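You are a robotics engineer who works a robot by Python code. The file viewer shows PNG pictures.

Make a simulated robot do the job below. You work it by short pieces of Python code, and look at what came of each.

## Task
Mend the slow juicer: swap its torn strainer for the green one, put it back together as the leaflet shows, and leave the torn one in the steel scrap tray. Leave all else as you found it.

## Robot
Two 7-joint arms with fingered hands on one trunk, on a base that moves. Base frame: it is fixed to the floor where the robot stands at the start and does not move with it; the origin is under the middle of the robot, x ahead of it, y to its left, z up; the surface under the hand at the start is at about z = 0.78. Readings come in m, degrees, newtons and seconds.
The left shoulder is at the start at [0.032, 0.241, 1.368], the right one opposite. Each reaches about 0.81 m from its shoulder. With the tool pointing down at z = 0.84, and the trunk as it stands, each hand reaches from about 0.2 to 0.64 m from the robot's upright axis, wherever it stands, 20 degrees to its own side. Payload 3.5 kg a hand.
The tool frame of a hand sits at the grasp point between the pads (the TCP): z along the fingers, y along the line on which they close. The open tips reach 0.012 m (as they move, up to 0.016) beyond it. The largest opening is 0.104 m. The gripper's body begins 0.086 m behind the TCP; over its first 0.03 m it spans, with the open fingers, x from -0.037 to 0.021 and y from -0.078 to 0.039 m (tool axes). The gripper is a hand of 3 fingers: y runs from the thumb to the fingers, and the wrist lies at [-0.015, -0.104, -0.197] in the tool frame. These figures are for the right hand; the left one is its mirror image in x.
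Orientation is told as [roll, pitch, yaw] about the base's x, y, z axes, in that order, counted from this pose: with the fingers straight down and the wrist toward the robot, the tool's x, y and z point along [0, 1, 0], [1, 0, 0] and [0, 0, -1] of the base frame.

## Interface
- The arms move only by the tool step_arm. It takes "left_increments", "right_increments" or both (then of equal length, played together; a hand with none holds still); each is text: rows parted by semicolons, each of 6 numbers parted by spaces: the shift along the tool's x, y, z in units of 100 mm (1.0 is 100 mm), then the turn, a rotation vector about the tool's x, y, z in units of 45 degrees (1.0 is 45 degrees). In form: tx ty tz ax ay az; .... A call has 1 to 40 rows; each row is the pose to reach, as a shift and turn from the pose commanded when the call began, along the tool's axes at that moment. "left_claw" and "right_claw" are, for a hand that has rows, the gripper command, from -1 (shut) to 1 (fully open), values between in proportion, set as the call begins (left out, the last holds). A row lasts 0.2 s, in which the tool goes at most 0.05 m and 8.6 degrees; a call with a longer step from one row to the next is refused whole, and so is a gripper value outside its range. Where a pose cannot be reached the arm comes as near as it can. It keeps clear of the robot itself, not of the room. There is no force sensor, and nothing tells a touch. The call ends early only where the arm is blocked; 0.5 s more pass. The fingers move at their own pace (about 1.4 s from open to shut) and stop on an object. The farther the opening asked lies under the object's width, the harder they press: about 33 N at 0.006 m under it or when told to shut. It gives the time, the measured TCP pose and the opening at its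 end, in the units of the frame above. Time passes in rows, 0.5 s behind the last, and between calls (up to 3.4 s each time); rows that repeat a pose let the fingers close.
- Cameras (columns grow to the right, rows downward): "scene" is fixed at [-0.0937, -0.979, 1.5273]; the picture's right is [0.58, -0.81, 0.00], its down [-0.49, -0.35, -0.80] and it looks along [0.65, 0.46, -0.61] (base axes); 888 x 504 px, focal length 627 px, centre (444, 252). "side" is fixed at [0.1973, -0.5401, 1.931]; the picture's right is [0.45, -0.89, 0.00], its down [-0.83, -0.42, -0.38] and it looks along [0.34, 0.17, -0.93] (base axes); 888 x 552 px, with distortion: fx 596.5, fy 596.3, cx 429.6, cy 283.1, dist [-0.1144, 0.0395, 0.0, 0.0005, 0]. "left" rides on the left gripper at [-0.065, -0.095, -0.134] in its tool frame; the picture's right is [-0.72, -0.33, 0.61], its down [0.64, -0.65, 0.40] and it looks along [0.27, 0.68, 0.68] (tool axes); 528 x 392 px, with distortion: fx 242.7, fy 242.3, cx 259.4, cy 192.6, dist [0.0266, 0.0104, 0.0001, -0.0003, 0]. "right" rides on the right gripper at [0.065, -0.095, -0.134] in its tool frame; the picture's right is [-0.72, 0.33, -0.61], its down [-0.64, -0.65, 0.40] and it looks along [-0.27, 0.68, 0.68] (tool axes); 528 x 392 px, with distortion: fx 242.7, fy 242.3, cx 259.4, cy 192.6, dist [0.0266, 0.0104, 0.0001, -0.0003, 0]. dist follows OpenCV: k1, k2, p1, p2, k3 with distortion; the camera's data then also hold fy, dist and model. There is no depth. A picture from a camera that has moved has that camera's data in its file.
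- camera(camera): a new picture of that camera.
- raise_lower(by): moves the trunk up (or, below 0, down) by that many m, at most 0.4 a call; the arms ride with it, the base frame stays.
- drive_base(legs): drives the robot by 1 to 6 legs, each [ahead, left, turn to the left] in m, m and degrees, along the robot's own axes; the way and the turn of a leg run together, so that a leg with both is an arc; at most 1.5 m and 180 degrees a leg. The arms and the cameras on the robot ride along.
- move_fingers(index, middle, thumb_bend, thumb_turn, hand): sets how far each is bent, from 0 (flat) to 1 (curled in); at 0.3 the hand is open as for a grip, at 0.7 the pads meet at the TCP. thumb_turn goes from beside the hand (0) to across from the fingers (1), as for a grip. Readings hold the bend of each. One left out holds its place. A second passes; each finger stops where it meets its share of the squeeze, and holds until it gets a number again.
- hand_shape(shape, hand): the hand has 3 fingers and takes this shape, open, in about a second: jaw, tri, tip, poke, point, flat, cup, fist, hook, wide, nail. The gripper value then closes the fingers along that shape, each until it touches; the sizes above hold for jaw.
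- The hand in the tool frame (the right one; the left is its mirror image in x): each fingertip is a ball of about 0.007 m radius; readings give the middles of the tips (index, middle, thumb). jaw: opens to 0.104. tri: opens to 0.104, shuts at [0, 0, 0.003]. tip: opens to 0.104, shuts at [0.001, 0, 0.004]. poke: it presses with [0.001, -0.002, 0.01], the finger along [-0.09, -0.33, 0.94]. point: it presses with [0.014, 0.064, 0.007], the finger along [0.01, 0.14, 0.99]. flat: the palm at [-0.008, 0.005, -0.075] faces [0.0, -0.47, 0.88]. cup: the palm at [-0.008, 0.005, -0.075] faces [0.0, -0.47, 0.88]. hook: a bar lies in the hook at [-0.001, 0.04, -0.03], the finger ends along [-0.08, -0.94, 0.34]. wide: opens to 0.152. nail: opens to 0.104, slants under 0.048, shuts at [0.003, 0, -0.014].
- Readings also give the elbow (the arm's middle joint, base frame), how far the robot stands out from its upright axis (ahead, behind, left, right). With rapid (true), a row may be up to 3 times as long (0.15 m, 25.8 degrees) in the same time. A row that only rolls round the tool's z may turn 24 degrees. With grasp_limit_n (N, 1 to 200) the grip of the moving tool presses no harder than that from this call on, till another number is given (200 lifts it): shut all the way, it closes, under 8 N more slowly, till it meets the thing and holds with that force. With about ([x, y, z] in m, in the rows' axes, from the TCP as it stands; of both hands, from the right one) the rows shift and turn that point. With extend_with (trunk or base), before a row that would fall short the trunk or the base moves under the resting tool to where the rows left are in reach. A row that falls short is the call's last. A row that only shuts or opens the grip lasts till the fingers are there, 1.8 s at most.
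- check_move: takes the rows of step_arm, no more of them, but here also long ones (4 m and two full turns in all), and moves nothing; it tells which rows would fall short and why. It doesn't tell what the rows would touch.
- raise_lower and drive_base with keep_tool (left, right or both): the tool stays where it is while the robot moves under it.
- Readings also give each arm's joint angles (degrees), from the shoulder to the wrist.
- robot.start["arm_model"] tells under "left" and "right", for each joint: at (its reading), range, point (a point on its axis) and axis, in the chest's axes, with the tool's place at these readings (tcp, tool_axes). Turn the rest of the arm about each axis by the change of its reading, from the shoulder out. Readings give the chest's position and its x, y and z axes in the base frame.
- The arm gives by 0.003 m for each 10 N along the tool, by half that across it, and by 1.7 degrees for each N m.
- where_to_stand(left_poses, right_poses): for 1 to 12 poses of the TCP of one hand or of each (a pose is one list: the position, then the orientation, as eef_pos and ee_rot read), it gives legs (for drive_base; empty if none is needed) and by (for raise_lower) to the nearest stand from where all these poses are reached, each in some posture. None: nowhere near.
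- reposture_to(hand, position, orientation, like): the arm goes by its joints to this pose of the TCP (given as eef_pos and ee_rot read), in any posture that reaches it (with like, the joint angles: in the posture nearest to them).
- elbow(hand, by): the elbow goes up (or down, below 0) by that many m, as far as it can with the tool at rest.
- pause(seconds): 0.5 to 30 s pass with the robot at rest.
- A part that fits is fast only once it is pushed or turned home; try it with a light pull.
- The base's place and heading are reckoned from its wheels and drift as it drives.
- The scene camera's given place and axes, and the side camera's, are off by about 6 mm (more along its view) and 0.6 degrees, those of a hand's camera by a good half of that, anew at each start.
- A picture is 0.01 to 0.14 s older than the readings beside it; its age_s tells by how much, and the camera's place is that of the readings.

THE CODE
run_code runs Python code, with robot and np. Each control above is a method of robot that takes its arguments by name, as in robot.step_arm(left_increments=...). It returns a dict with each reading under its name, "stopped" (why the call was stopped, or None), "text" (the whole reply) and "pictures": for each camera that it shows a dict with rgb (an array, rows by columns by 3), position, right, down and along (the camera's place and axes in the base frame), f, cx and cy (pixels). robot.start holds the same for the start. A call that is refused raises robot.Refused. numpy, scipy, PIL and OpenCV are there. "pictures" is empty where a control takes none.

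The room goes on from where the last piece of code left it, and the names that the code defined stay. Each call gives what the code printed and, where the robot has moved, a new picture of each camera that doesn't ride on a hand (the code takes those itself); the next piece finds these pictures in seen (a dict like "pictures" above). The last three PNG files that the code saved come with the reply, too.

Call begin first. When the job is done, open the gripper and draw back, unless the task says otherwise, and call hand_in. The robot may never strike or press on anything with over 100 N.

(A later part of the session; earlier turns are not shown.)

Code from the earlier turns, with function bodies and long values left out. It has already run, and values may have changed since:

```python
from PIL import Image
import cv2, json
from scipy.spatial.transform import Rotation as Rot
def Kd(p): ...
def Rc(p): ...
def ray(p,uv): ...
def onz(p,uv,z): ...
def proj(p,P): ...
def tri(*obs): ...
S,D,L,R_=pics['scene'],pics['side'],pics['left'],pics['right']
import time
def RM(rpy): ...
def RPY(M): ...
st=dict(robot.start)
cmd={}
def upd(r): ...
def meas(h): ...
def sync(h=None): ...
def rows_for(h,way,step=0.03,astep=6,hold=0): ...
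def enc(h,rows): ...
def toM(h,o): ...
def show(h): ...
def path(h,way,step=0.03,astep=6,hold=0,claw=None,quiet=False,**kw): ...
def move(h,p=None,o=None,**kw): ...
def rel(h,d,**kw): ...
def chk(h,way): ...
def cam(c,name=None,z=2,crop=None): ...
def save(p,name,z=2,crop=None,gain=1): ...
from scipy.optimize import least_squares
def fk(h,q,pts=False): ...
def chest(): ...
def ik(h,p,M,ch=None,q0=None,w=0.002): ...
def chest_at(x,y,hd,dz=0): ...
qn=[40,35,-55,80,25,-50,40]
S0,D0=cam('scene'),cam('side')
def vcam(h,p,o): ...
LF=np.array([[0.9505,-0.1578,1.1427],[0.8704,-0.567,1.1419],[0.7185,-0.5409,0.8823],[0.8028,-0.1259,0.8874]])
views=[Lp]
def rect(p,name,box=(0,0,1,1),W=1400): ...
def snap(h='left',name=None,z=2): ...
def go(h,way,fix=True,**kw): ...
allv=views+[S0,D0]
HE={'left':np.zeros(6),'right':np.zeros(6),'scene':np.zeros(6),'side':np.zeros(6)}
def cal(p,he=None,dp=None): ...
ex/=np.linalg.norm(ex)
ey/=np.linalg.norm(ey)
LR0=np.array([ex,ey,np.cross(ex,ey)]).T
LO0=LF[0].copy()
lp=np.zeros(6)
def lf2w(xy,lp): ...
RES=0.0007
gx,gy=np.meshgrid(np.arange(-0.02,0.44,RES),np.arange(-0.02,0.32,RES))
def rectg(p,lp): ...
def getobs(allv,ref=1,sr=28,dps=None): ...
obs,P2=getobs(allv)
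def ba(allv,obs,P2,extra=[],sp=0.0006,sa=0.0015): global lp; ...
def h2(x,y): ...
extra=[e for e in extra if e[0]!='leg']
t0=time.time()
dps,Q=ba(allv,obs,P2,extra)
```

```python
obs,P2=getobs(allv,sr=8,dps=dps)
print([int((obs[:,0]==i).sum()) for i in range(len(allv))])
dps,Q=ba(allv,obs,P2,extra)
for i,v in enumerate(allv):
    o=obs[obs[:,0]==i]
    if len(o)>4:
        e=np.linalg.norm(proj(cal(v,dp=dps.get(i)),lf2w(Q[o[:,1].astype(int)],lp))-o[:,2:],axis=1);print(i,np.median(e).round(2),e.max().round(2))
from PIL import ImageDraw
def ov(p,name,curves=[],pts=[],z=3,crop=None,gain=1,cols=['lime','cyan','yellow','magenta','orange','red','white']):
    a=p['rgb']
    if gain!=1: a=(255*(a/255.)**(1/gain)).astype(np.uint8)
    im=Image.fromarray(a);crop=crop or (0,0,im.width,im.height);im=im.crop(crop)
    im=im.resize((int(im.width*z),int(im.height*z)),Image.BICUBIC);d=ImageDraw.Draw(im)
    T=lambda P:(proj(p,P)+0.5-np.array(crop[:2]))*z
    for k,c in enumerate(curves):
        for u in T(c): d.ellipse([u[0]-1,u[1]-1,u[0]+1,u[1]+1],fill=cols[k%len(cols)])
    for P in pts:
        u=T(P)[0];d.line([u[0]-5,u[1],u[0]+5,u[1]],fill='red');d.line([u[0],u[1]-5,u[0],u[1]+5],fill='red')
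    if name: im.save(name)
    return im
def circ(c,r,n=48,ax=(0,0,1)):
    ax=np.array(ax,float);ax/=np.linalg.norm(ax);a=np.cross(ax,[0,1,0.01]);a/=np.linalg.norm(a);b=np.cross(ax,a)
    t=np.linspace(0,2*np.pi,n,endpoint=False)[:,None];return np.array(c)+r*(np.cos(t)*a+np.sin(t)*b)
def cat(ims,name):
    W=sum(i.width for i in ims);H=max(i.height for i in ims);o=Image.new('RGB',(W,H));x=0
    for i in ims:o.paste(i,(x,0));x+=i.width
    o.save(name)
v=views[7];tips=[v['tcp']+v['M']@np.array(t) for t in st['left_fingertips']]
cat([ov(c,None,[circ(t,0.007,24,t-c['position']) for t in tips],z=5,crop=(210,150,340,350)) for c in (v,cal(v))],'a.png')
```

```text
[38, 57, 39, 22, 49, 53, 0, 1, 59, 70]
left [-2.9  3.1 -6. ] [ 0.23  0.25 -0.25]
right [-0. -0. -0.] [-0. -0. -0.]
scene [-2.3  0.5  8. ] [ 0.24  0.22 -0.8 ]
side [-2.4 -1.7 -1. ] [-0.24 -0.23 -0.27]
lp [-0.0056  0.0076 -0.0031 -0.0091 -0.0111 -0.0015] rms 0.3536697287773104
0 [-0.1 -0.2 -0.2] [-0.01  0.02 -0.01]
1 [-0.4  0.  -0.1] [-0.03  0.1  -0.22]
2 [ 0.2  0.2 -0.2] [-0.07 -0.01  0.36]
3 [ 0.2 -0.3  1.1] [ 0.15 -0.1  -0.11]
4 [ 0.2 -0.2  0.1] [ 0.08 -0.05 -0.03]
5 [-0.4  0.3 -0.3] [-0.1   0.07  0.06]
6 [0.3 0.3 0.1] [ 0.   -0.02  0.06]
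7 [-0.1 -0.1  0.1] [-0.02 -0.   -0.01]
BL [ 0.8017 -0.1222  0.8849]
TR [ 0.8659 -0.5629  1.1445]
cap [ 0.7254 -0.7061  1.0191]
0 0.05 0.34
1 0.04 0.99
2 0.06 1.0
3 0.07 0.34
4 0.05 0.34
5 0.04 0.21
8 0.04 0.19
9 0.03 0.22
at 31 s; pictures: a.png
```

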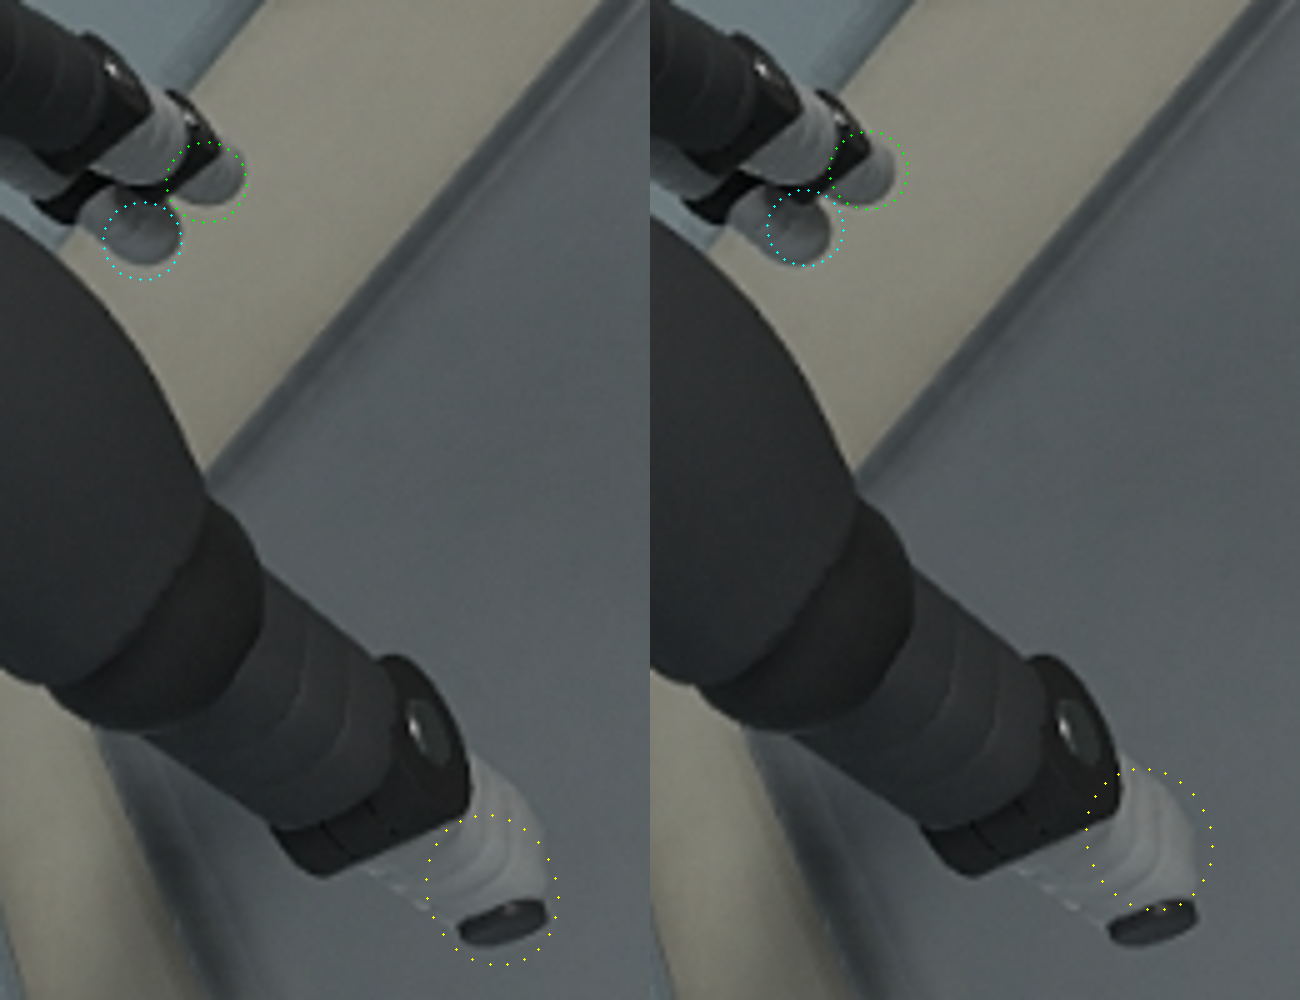

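```python
CV=[cal(v,dp=dps.get(i)) for i,v in enumerate(allv)]
def fitc(ob,x0,free=(0,1,2,3)):
    # ob: list of (cam, [pixels]) on one horizontal circle
    x0=np.array(x0,float)
    rs=[ray(c,u) for c,us in ob for u in us]
    def f(y):
        x=x0.copy();x[list(free)]=y;out=[]
        for o,v in rs:
            C=circ(x[:3],x[3],720)-o;d=np.linalg.norm(C-np.outer(C@v,v),axis=1);k=d.argmin()
            P=o+v*(x[2]-o[2])/v[2];s=np.sign(np.linalg.norm(P[:2]-x[:2])-x[3])
            out.append(s*d[k])
        return np.array(out)
    s=least_squares(f,x0[list(free)],x_scale=0.001,diff_step=None);x=x0.copy();x[list(free)]=s.x
    return x,np.round(s.fun*1000,1)
H=lambda *l:[h2(*u) for u in l]
print(tri((CV[0],h2(701,487)),(CV[4],h2(632,320)),(CV[8],(405,111.5)),(CV[9],(483,248))))
J=np.array([0.569,-0.435])
def jc(J): return [circ([*J,1.134],0.026),circ([*J,1.114],0.026),circ([*J,1.0],0.068),circ([*J,0.99],0.068),circ([*J,1.04],0.022),circ([*J,0.79],0.06)]
cat([ov(CV[3],None,jc(J),z=3,crop=(240,0,500,290)),ov(CV[2],None,jc(J),z=3,crop=(340,0,528,290))],'a.png')
cat([ov(CV[0],None,jc(J),z=5,crop=(320,210,460,340)),ov(CV[4],None,jc(J),z=4,crop=(280,130,440,290))],'b.png')
cat([ov(CV[8],None,jc(J),z=5,crop=(350,95,470,330)),ov(CV[9],None,jc(J),z=6,crop=(425,225,530,360))],'c.png')
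```

```text
(array([ 0.5674, -0.4345,  1.1359]), [0.0016, 0.0008, 0.0004, 0.0009])
at 31 s; pictures: a.png, b.png, c.png
```

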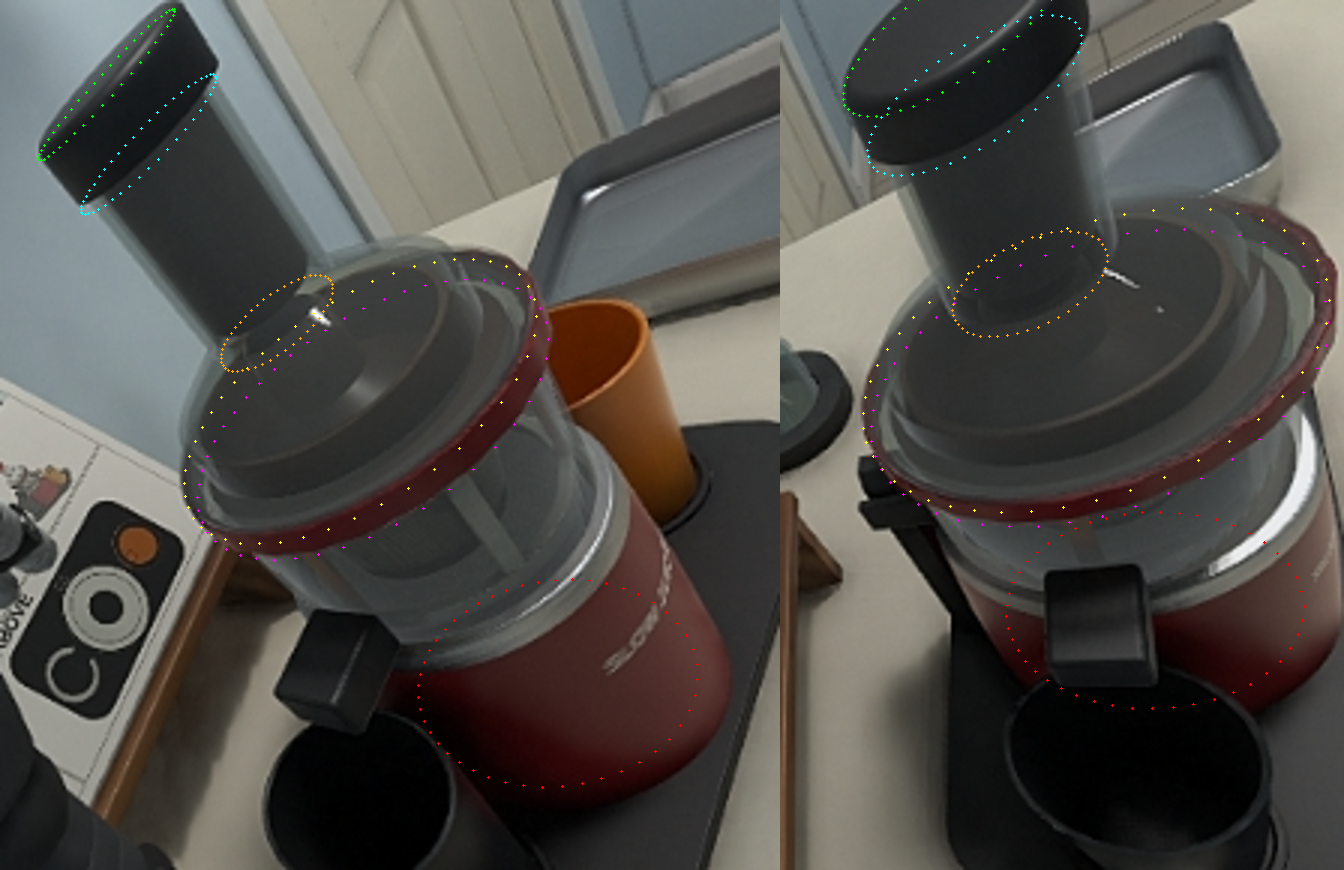

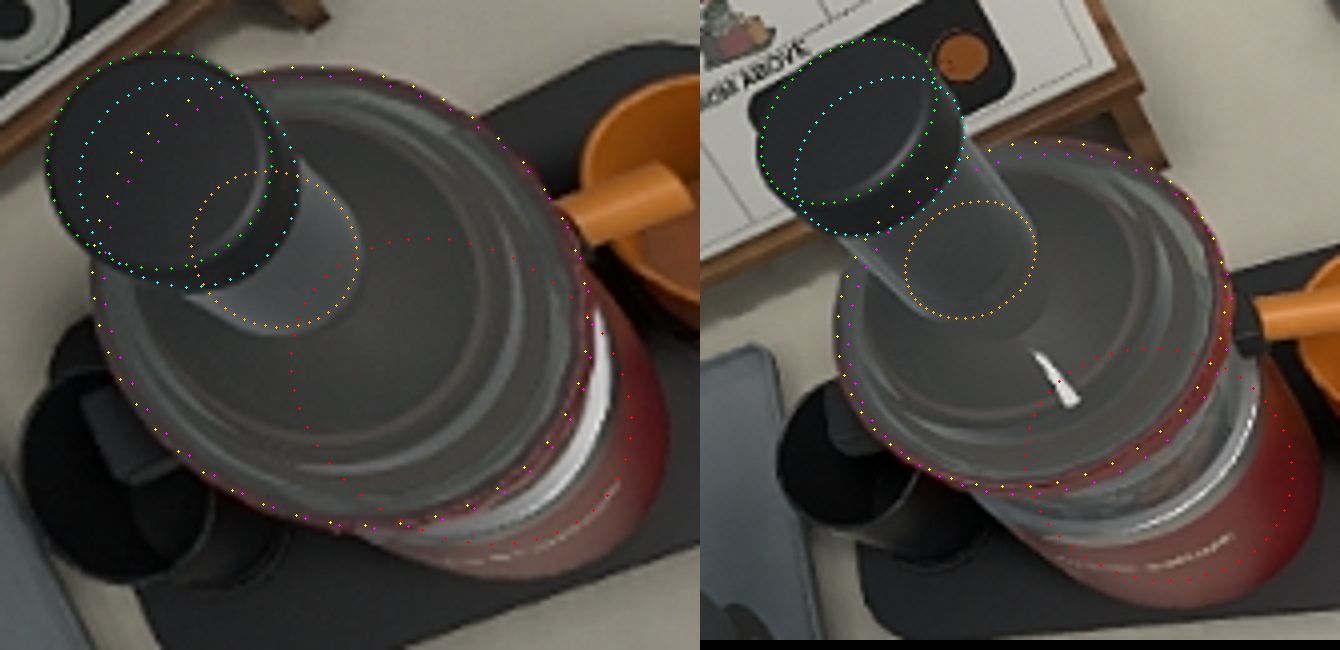

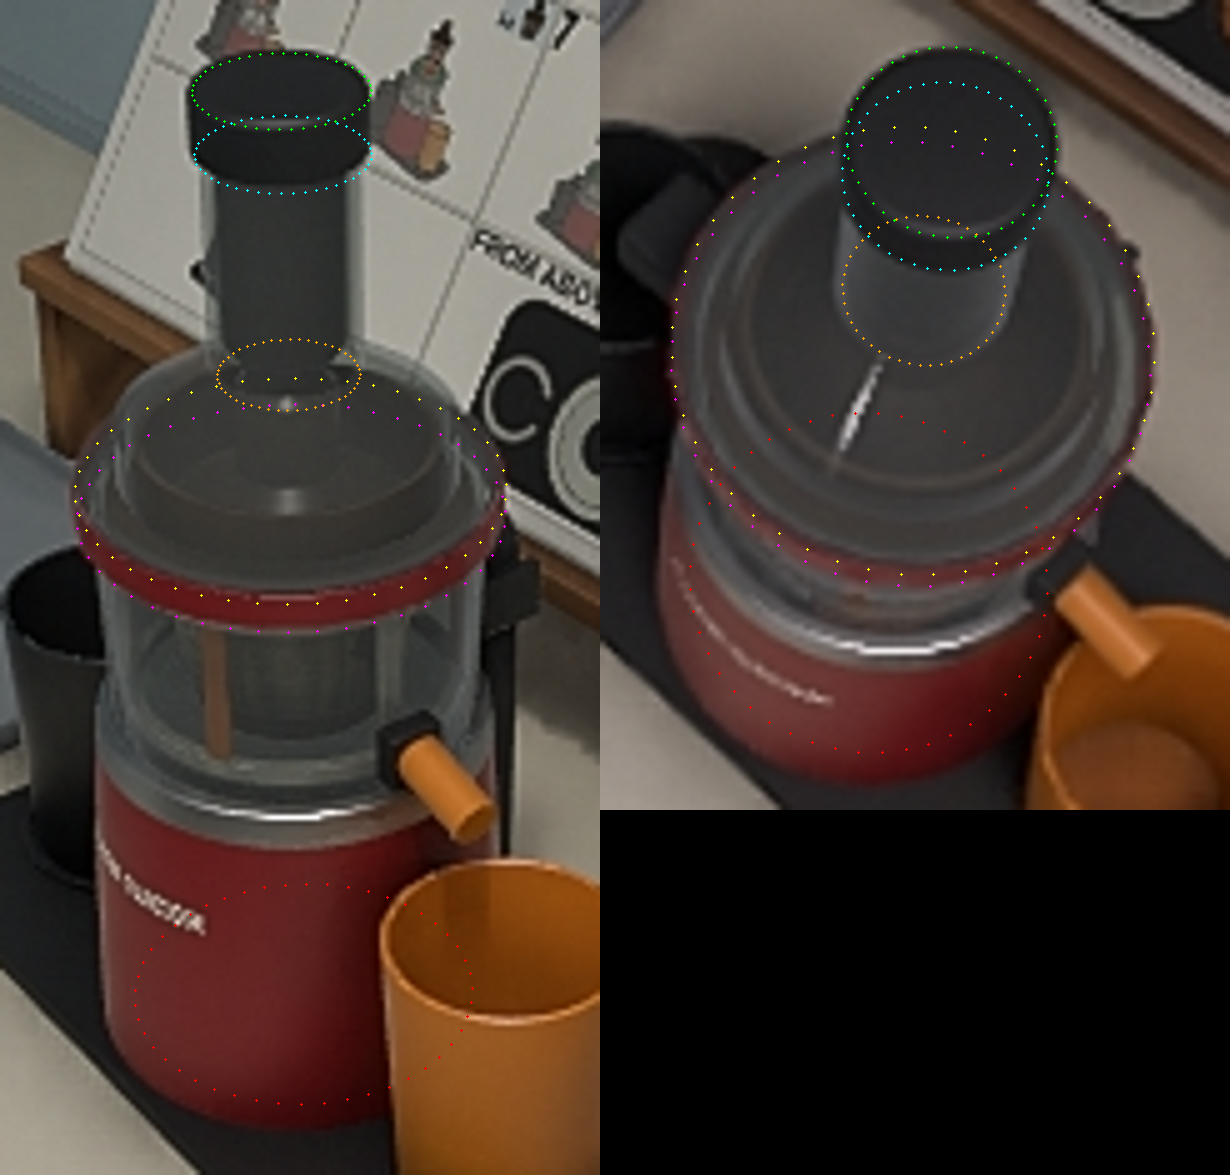

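```python
from scipy.ndimage import map_coordinates,gaussian_filter
from scipy.optimize import minimize
def prep(c,sig=0.7): return [gaussian_filter(np.sqrt(c['rgb'][...,k].astype(float)+4),sig) for k in range(3)]
def escore(c,I,P):
    uv=proj(c,P);t=np.roll(uv,-1,0)-np.roll(uv,1,0);n=np.c_[t[:,1],-t[:,0]];n/=np.linalg.norm(n,axis=1)[:,None]
    g=0
    for k in range(3):
        a=map_coordinates(I[k],(uv+0.6*n).T[::-1],order=1,mode='nearest');b=map_coordinates(I[k],(uv-0.6*n).T[::-1],order=1,mode='nearest');g=g+(a-b)**2
    return np.tanh(np.sqrt(g)/1.5).mean()
def efit(cs,model,x0,sig=0.7,step=0.001):
    Is=[prep(c,sig) for c in cs];x0=np.array(x0,float)
    f=lambda x:-sum(escore(c,I,P) for c,I in zip(cs,Is) for P in model(x))
    s=minimize(f,x0,method='Nelder-Mead',options=dict(initial_simplex=np.vstack([x0,x0+step*np.eye(len(x0))]),xatol=2e-5,fatol=1e-4,maxfev=1500))
    return s.x,-s.fun/len(cs)
m2=lambda x:[circ([x[0],x[1],x[2]],x[4],120),circ([x[0],x[1],x[3]],x[4],120)]
print('cap',efit([CV[i] for i in(0,2,3,4,8,9)],m2,[0.5685,-0.4347,1.1355,1.1165,0.026]))
print('ring',efit([CV[i] for i in(0,2,3,4,8,9)],m2,[0.5685,-0.4347,1.004,0.993,0.069]))
g,e=fitc([(CV[6],H((627,478),(716,383),(809,465),(720,559),(655,410),(790,525))),(CV[7],H((783,447),(850,350),(960,322),(860,550),(990,582))),(CV[4],H((357,668),(390,621),(380,710)))],[0.57,0.07,0.865,0.046]);print('collar',g,e)
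g2,e=fitc([(CV[6],H((845,485),(745,585),(815,555),(825,425))),(CV[7],H((773,470),(830,565),(930,622),(1040,644)))],[0.57,0.07,0.845,0.057]);print('flange',g2,e)
g3,e=fitc([(CV[6],H((734,503),(754,486),(773,505),(754,523))),(CV[7],H((935,522),(970,501),(1019,537),(985,557)))],[0.57,0.07,0.785,0.012]);print('hole',g3,e)
g4,e=fitc([(CV[6],H((705,503),(750,459),(790,475))),(CV[7],H((884,510),(910,471),(960,459),(1020,470)))],[0.57,0.07,0.79,0.03]);print('floor',g4,e)
gc=[circ(x[:3],x[3]) for x in(g,g2,g3,g4)]
cat([ov(CV[6],None,gc,z=5,crop=(305,180,435,300),gain=1.4),ov(CV[8],None,gc,z=8,crop=(180,145,255,220),gain=1.4)],'a.png')
cat([ov(CV[7],None,gc,z=4,crop=(375,150,528,330),gain=1.4),ov(CV[4],None,gc,z=9,crop=(170,298,235,368),gain=1.4)],'b.png')
```

```text
cap (array([ 0.5677, -0.4349,  1.1367,  1.1169,  0.0263]), np.float64(1.1898183206416493))
ring (array([ 0.5679, -0.4347,  1.0054,  0.9932,  0.0685]), np.float64(1.1468752451788193))
collar [0.5689 0.0796 0.8779 0.0483] [ 0.1 -0.9 -0.8  2.2 -1.2  1.1  0.6  0.9  0.3 -0.6 -1.2 -0.   0.8 -1.2]
flange [0.565  0.0804 0.8693 0.0581] [ 0.2 -0.   0.8 -0.8  0.7 -0.6 -0.2 -0.3]
hole [0.5686 0.0809 0.7913 0.0124] [-0.6 -0.8 -0.1  0.7  0.9  0.6 -0.1 -0.5]
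floor [0.5691 0.0806 0.7993 0.029 ] [-0.6 -1.7  0.1  0.8  0.9  0.4  0.2]
at 31 s; pictures: a.png, b.png
```

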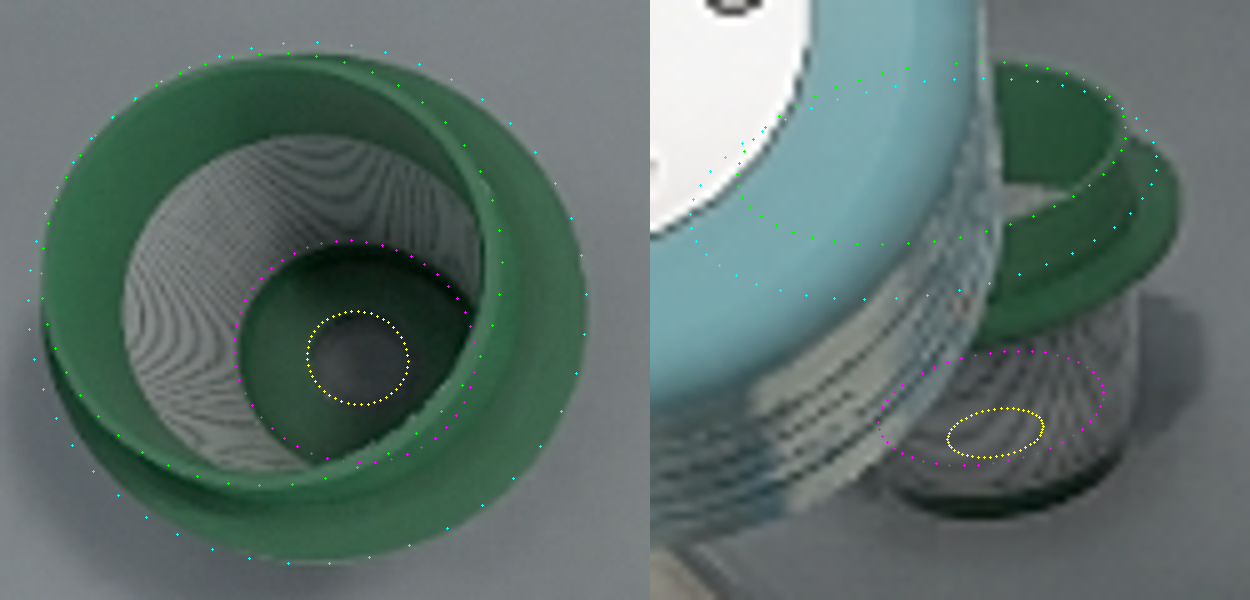

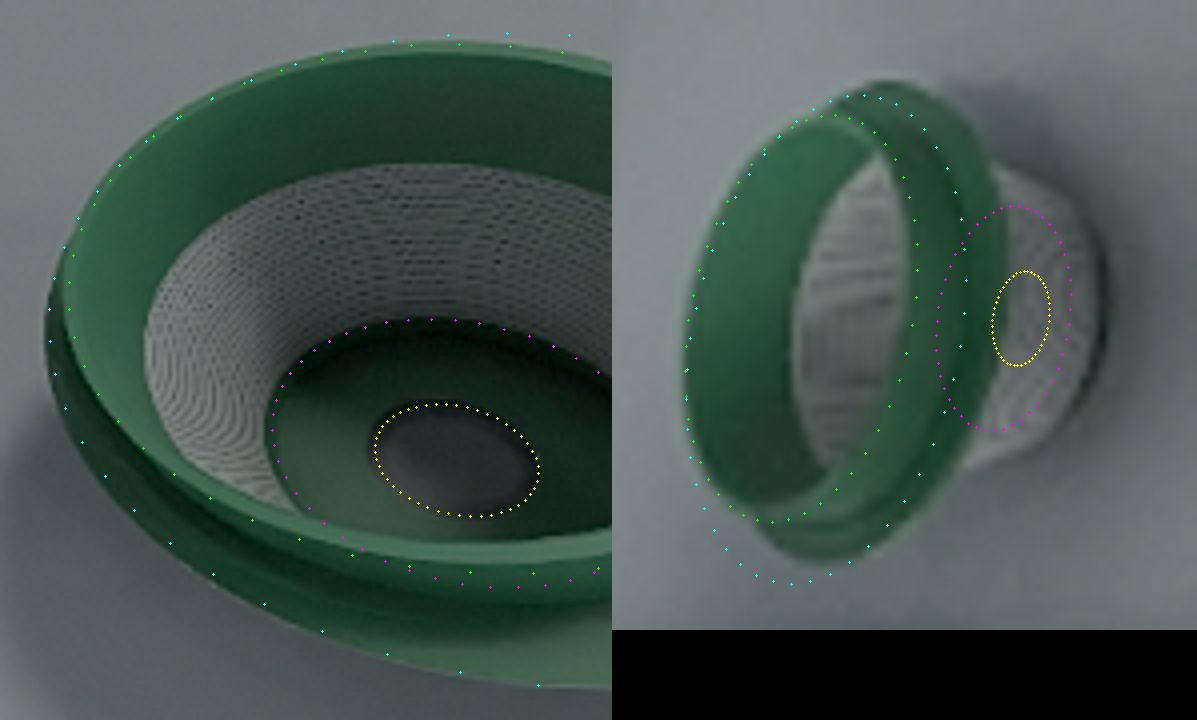

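```python
S['hand']='scene';D['hand']='side';Sc=cal(S);Dc=cal(D)
mg_=lambda x:[circ([x[0],x[1],x[2]],x[3],120),circ([x[0],x[1],x[4]],x[5],120)]
G,s=efit([CV[6],CV[7],CV[4],Sc,Dc],mg_,[0.569,0.080,0.877,0.048,0.857,0.059],sig=1.2,step=0.002);print(G,s)
G,s=efit([CV[6],CV[7],CV[4],Sc,Dc],mg_,G);print(G,s)
gc=[circ([G[0],G[1],G[2]],G[3]),circ([G[0],G[1],G[4]],G[5]),circ([G[0],G[1],0.785],0.032),circ([G[0],G[1],0.79],0.0125)]
cat([ov(CV[6],None,gc,z=5,crop=(305,180,435,300),gain=1.4),ov(Sc,None,gc,z=8,crop=(180,145,255,220),gain=1.4)],'a.png')
cat([ov(CV[7],None,gc,z=4,crop=(375,150,528,330),gain=1.4),ov(CV[4],None,gc,z=9,crop=(170,298,235,368),gain=1.4)],'b.png')
print('leg foot',tri((CV[6],h2(731,186)),(CV[7],h2(710,236))))
print('leg foot',tri((CV[0],h2(769,430)),(CV[8],(330+682/4-.5,1108/4-.5)),(CV[9],(380+808/5-.5,210+370/5-.5))))
print('table corner',tri((CV[0],h2(955,121)),(CV[8],(767,345)),(CV[9],(757,326))))
for n,uv in dict(m1=(259,92),m2=(157,185),m3=(335,330),m4=(437,215),t1=(600,379),t2=(672,428),t3=(627,501),t4=(552,445)).items(): print(n,onz(Dc,uv,0.79 if n[0]=='m' else 0.81))
```

```text
[0.5698 0.0807 0.8788 0.047  0.8562 0.0595] 1.1926400183495587
[0.57   0.0807 0.8788 0.047  0.855  0.0596] 1.3215186459946444
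leg foot (array([ 0.8362, -0.1213,  0.7543]), [0.0029, 0.0029])
leg foot (array([ 0.7171, -0.5312,  0.776 ]), [0.0017, 0.0011, 0.0012])
table corner (array([ 0.8338, -0.9822,  0.7746]), [0.0034, 0.0014, 0.0043])
m1 [0.8645 0.2713 0.79  ]
m2 [0.5392 0.3372 0.79  ]
m3 [ 0.4296 -0.2029  0.79  ]
m4 [ 0.7555 -0.2681  0.79  ]
t1 [ 0.5707 -0.7127  0.81  ]
t2 [ 0.544  -0.8717  0.81  ]
t3 [ 0.3825 -0.8411  0.81  ]
t4 [ 0.4143 -0.6783  0.81  ]
at 31 s; pictures: a.png, b.png
```

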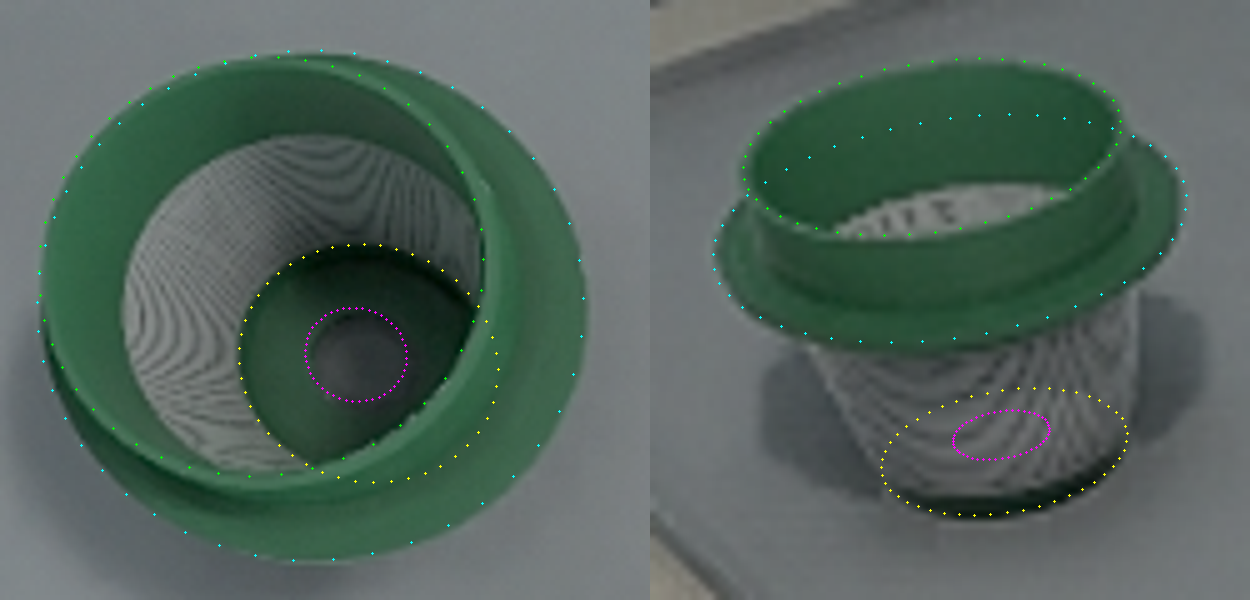

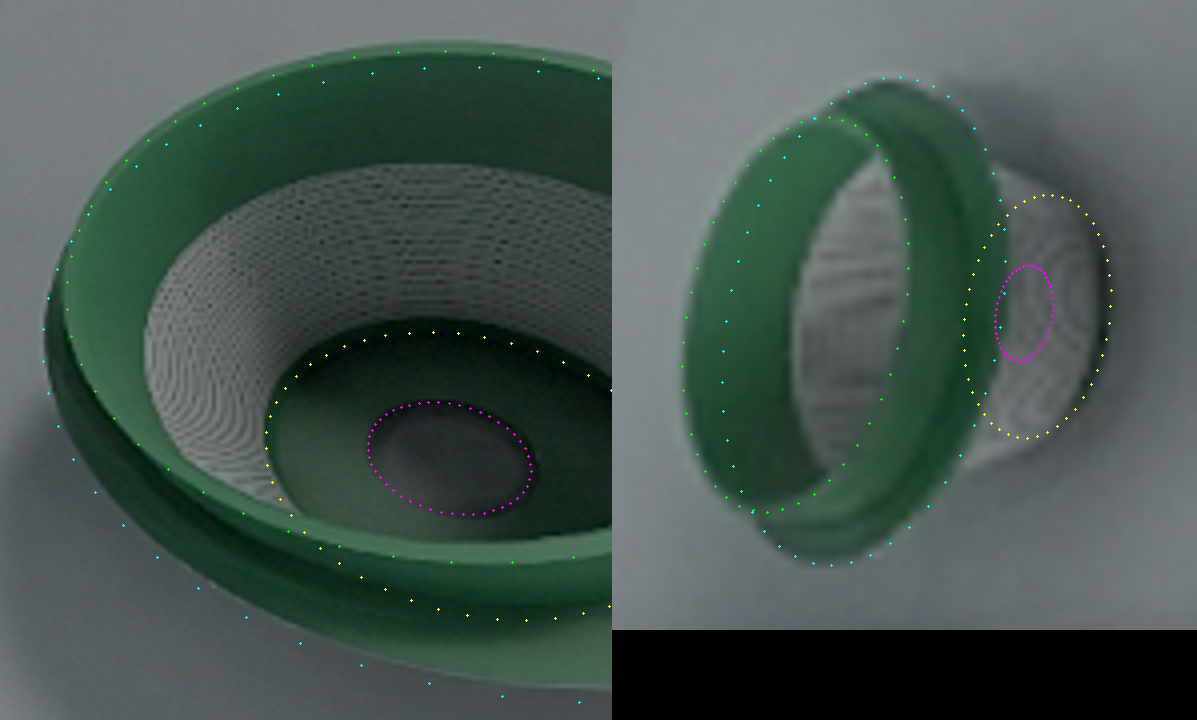

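```python
J=np.array([0.5678,-0.4348])
def mat(u,v): return np.array([0.4296,-0.2029])+u*np.array([0.98,-0.198])+v*np.array([0.198,0.98])
print(mat(.07,.07),mat(.22,.10),mat(.08,.18),mat(.2,.22))
c,C=chest()
for dz in(0,-0.07):
    print(dz)
    for h,p,y in [('left',(*J,1.25),-40),('left',(*J,1.135),-40),('left',(*J,1.0),-40),('left',(*mat(.07,.07),0.87),-20),('left',(*mat(.07,.07),1.25),-20),('left',(*mat(.22,.1),0.88),-20),('left',(*mat(.08,.18),0.87),-10),('left',(0.57,0.08,0.87),0),('right',(*J,1.0),10),('right',(*J,1.16),10),('right',(0.478,-0.776,0.87),-10)]:
        q,e,mg=ik(h,p,RM([0,0,y]),(c+[0,0,dz],C),qn); print('  ',h,np.round(p,3),y,np.round(q),round(e,4),round(mg))
```

```text
[ 0.5121 -0.1482] [ 0.665  -0.1485] [ 0.5436 -0.0423] [ 0.6692 -0.0269]
0
   left [ 0.568 -0.435  1.25 ] -40 [ 97.   9. -83.  71.  71. -69.  36.] 0.0 32
   left [ 0.568 -0.435  1.135] -40 [ 81.  10. -81.  73.  56. -64.  38.] 0.0 33
   left [ 0.568 -0.435  1.   ] -40 [ 64.   5. -77.  62.  42. -53.  32.] 0.0 28
   left [ 0.512 -0.148  0.87 ] -20 [ 22.  40. -49.  92.  19. -47.  40.] 0.0 52
   left [ 0.512 -0.148  1.25 ] -20 [ 99.  61. -83. 121.  71. -77.  52.] 0.0 23
   left [ 0.665 -0.148  0.88 ] -20 [ 49.  23. -54.  43.  47. -35.   8.] 0.0 41
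   left [ 0.544 -0.042  0.87 ] -10 [ 20.  48. -44.  86.  26. -41.  40.] 0.0 58
   left [0.57 0.08 0.87] 0 [ 21.  53. -39.  72.  40. -33.  31.] 0.0 70
   right [ 0.568 -0.435  1.   ] 10 [ 61.  16. -73.  74.  36. -58.  40.] 0.0 39
   right [ 0.568 -0.435  1.16 ] 10 [ 85.  21. -82.  84.  57. -68.  46.] 0.0 44
   right [ 0.478 -0.776  0.87 ] -10 [ 33.  39. -41.  60.  45. -36.  11.] 0.0 58
-0.07
   left [ 0.568 -0.435  1.25 ] -40 [106.   7. -82.  65.  80. -72.  32.] 0.0 30
   left [ 0.568 -0.435  1.135] -40 [ 91.  10. -82.  73.  66. -67.  37.] 0.0 33
   left [ 0.568 -0.435  1.   ] -40 [ 72.   8. -78.  70.  48. -60.  36.] 0.0 31
   left [ 0.512 -0.148  0.87 ] -20 [ 31.  49. -56. 105.  25. -56.  47.] 0.0 39
   left [ 0.512 -0.148  1.25 ] -20 [112.  59. -84. 115.  82. -81.  49.] 0.0 29
   left [ 0.665 -0.148  0.88 ] -20 [ 50.  31. -54.  62.  44. -47.  17.] 0.0 54
   left [ 0.544 -0.042  0.87 ] -10 [ 27.  58. -49.  99.  31. -48.  46.] 0.0 45
   left [0.57 0.08 0.87] 0 [ 23.  64. -42.  85.  43. -40.  38.] 0.0 59
   right [ 0.568 -0.435  1.   ] 10 [ 71.  19. -77.  81.  45. -64.  43.] 0.0 42
   right [ 0.568 -0.435  1.16 ] 10 [ 95.  20. -84.  83.  67. -70.  45.] 0.0 43
   right [ 0.478 -0.776  0.87 ] -10 [ 37.  49. -47.  75.  46. -44.  21.] 0.0 69
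at 31 s; pictures: none, as the robot has not moved
```

```python
go('left',[((0.56,0.12,1.05),[0,0,-5]),((0.54,-0.15,1.21),[0,0,-25]),((*J,1.20),[0,0,-40])])
v=snap('left');c=cal(v)
ov(c,'a.png',[circ([*J,1.1367],0.0263),circ([*J,1.1169],0.0263),circ([*J,1.0054],0.0685)],z=2.5)
```

```text
left pos [ 0.5683 -0.4358  1.2012] rot [-0.1, -0.1, -39.8] w 0.1036 err [ 0.5 -1.   1.2] q [88.2, 9.5, -78.6, 73.6, 62.1, -68.6, 36.7] elb [0.3964, -0.0981, 1.3565] t 38.2
at 38 s; pictures: scene, side, a.png
```

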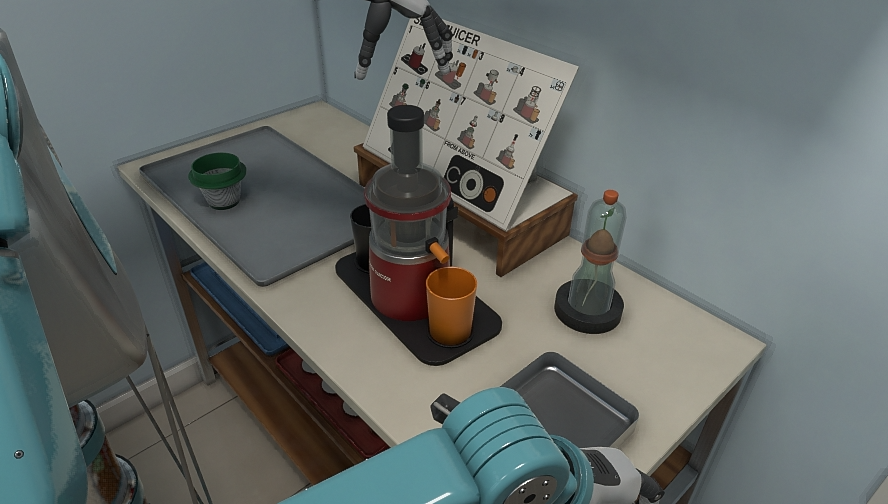

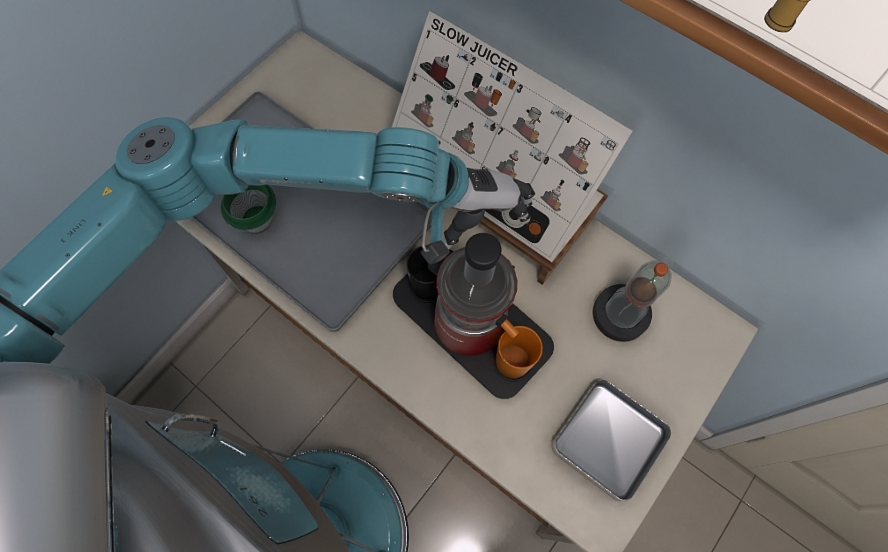

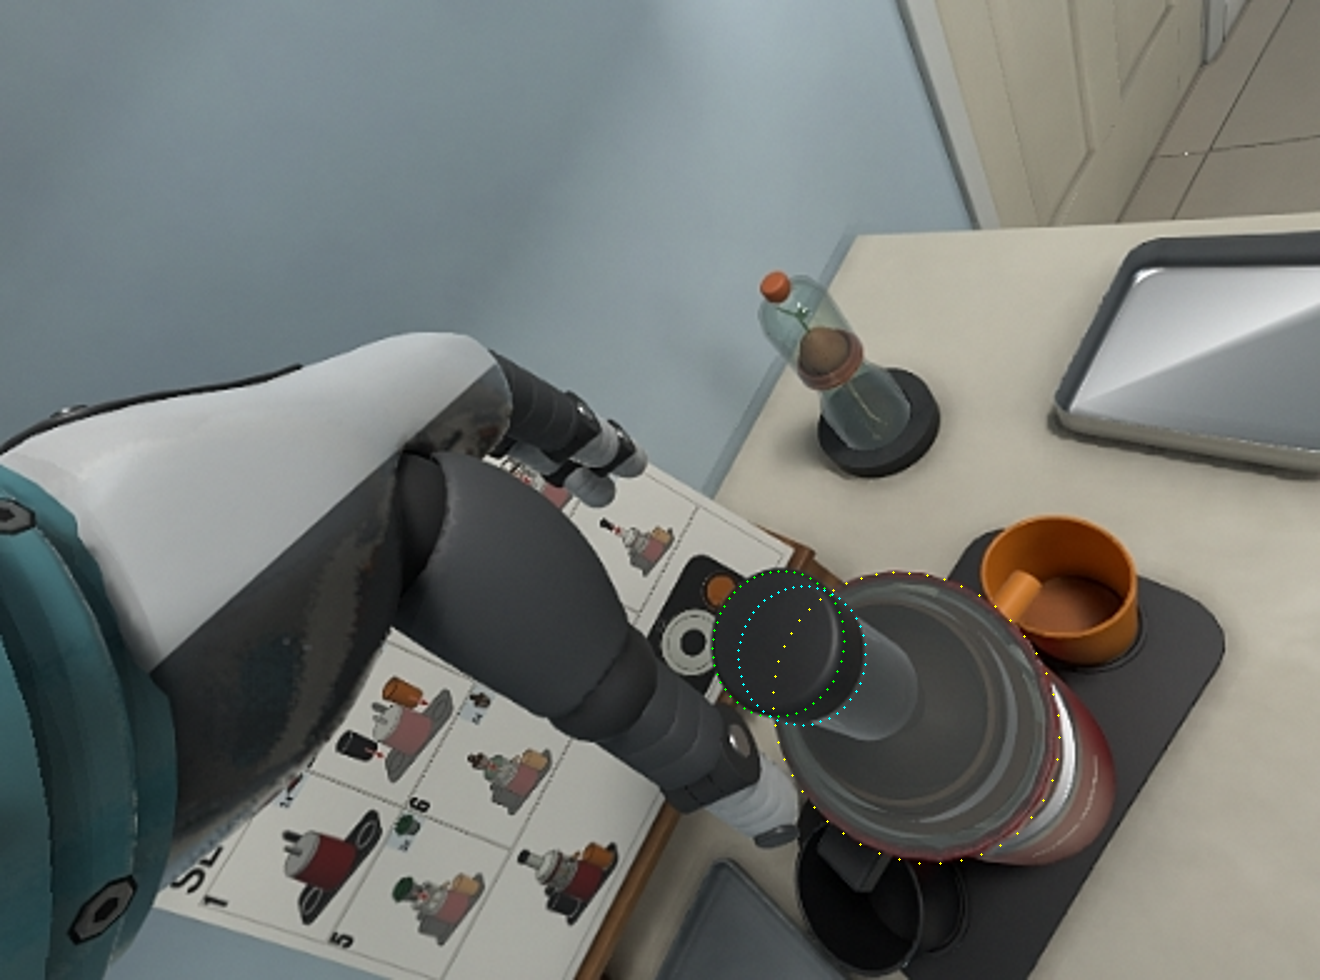

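```python
def claw(h,v,n=1,**kw):
    r=upd(robot.step_arm(**{h+'_increments':'; '.join(['0 0 0 0 0 0']*n),h+'_claw':v},**kw))
    print(h,'w',st[h+'_width'],'bend',st[h+'_bend'],'tips',st[h+'_fingertips'],'pos',st[h+'_eef_pos'],st[h+'_ee_rot'],r['stopped']);return r
def wv(w,full=0.104): return 2*w/full-1
def tipsw(h):
    p,M=meas(h);return np.array([p+M@np.array(t) for t in st[h+'_fingertips']])
claw('left',wv(0.072),3)
M40=RM([0,0,-40])
pg=np.r_[J,1.134]-M40@np.array([0.001,0,0])
go('left',(pg,M40),step=0.012)
print(tipsw('left'))
def look(name,curves=[],z=4,crop=(200,130,440,370),sc=(340,60,480,300),h='left',gain=1.3,sz=4):
    v=snap(h);c=cal(v);s=cam('scene');s['hand']='scene';s=cal(s)
    T=tipsw(h)
    cat([ov(c,None,curves,z=z,crop=crop,gain=gain),ov(s,None,curves,T,z=sz,crop=sc,gain=gain)],name);return c,s
c,s=look('a.png',[circ([*J,1.1367],0.0263),circ([*J,1.1169],0.0263)])
```

```text
left w 0.0727 bend [0.42, 0.42, 0.42, 0.99] tips [[-0.006, 0.0423, 0.0047], [0.0116, 0.0433, 0.0047], [-0.0002, -0.0439, 0.0038]] pos [0.5683, -0.4358, 1.2011] [-0.1, -0.1, -39.8] None
left pos [ 0.5677 -0.4374  1.1339] rot [-0.1, 0.0, -39.9] w 0.0727 err [ 0.5 -1.8 -0.1] q [82.4, 9.5, -82.6, 73.3, 57.2, -62.5, 39.0] elb [0.3912, -0.1008, 1.3245] t 43.3
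[[ 0.5963 -0.4691  1.1292]
 [ 0.6084 -0.4563  1.1292]
 [ 0.5339 -0.4094  1.1301]]
at 43 s; pictures: scene, side, a.png
```

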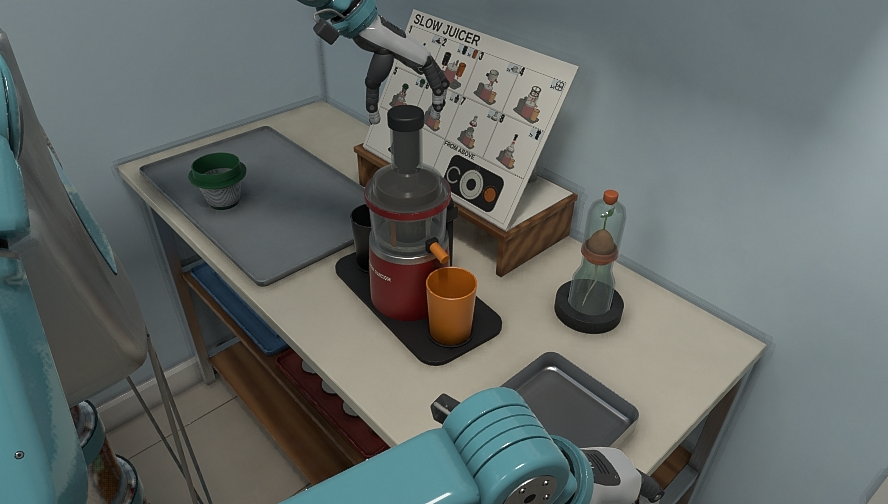

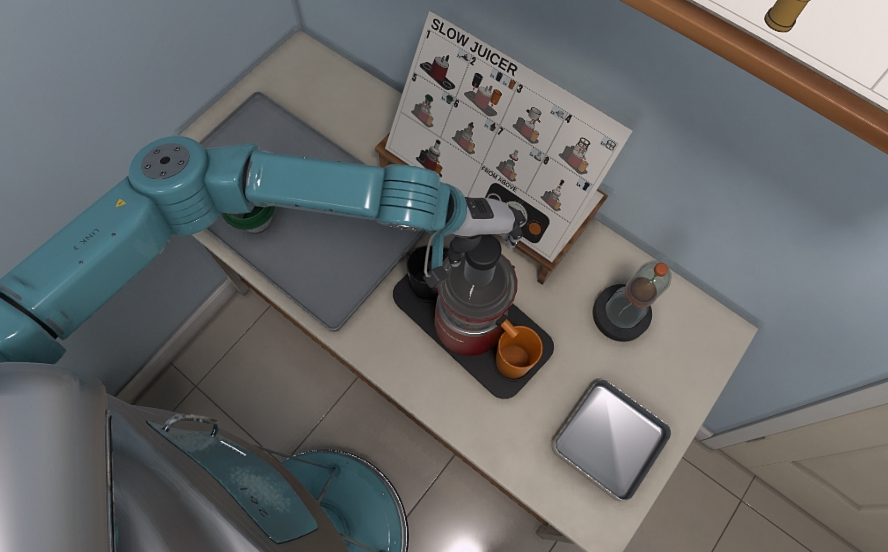

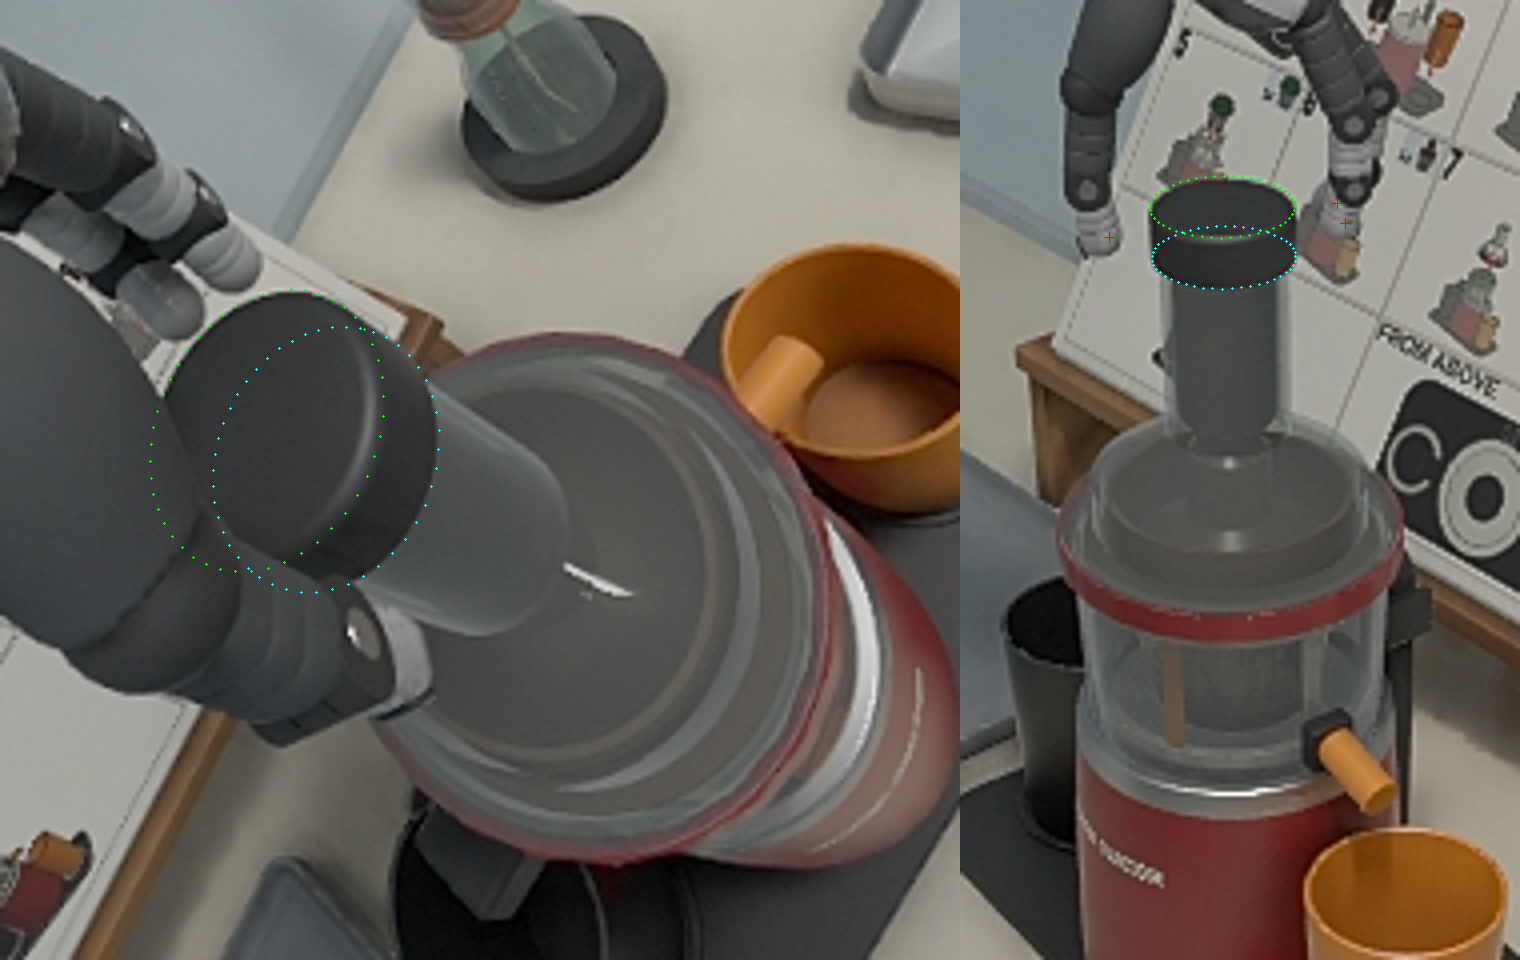

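```python
def trim(h,p,M,tol=0.0007,n=4,gain=0.8):
    for i in range(n):
        pm,Mm=meas(h);e=np.array(p)-pm;rv=Rot.from_matrix(Mm.T@M).as_rotvec()
        if np.linalg.norm(e)<tol and np.degrees(np.linalg.norm(rv))<0.3: break
        if np.linalg.norm(e)>0.01: print('far',e);break
        row=' '.join('%.5f'%x for x in np.r_[Mm.T@e*gain/0.1,np.degrees(rv)*gain/45])
        upd(robot.step_arm(**{h+'_increments':row+'; '+row}))
        print('  trim',np.round((meas(h)[0]-p)*1000,1),st[h+'_ee_rot'])
    cmd[h]=(np.array(p,float),M)
pg=np.r_[J,1.1315]-M40@np.array([0.001,0,0])
trim('left',pg,M40)
claw('left',-1,8,grasp_limit_n=12)
print(tipsw('left'))
c,s=look('a.png',[circ([*J,1.1367],0.0263),circ([*J,1.1169],0.0263)])
```

```text
trim [ 0.4 -0.  -0.3] [0.3, -0.1, -39.9]
  trim [ 0.  -0.5 -0.1] [-0.2, -0.1, -40.3]
  trim [-1.   1.6  0.4] [-0.1, -0.1, -39.9]
  trim [-0.4 -0.   0.4] [0.3, 0.2, -39.9]
left w 0.0443 bend [0.53, 0.54, 0.53, 1.0] tips [[-0.0057, 0.0296, 0.0037], [0.0109, 0.0276, 0.0038], [0.0, -0.032, 0.003]] pos [0.5675, -0.4356, 1.131] [0.3, 0.1, -39.9] None
[[ 0.5866 -0.4589  1.1272]
 [ 0.5957 -0.4449  1.1272]
 [ 0.543  -0.4151  1.1281]]
at 49 s; pictures: scene, side, a.png
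```

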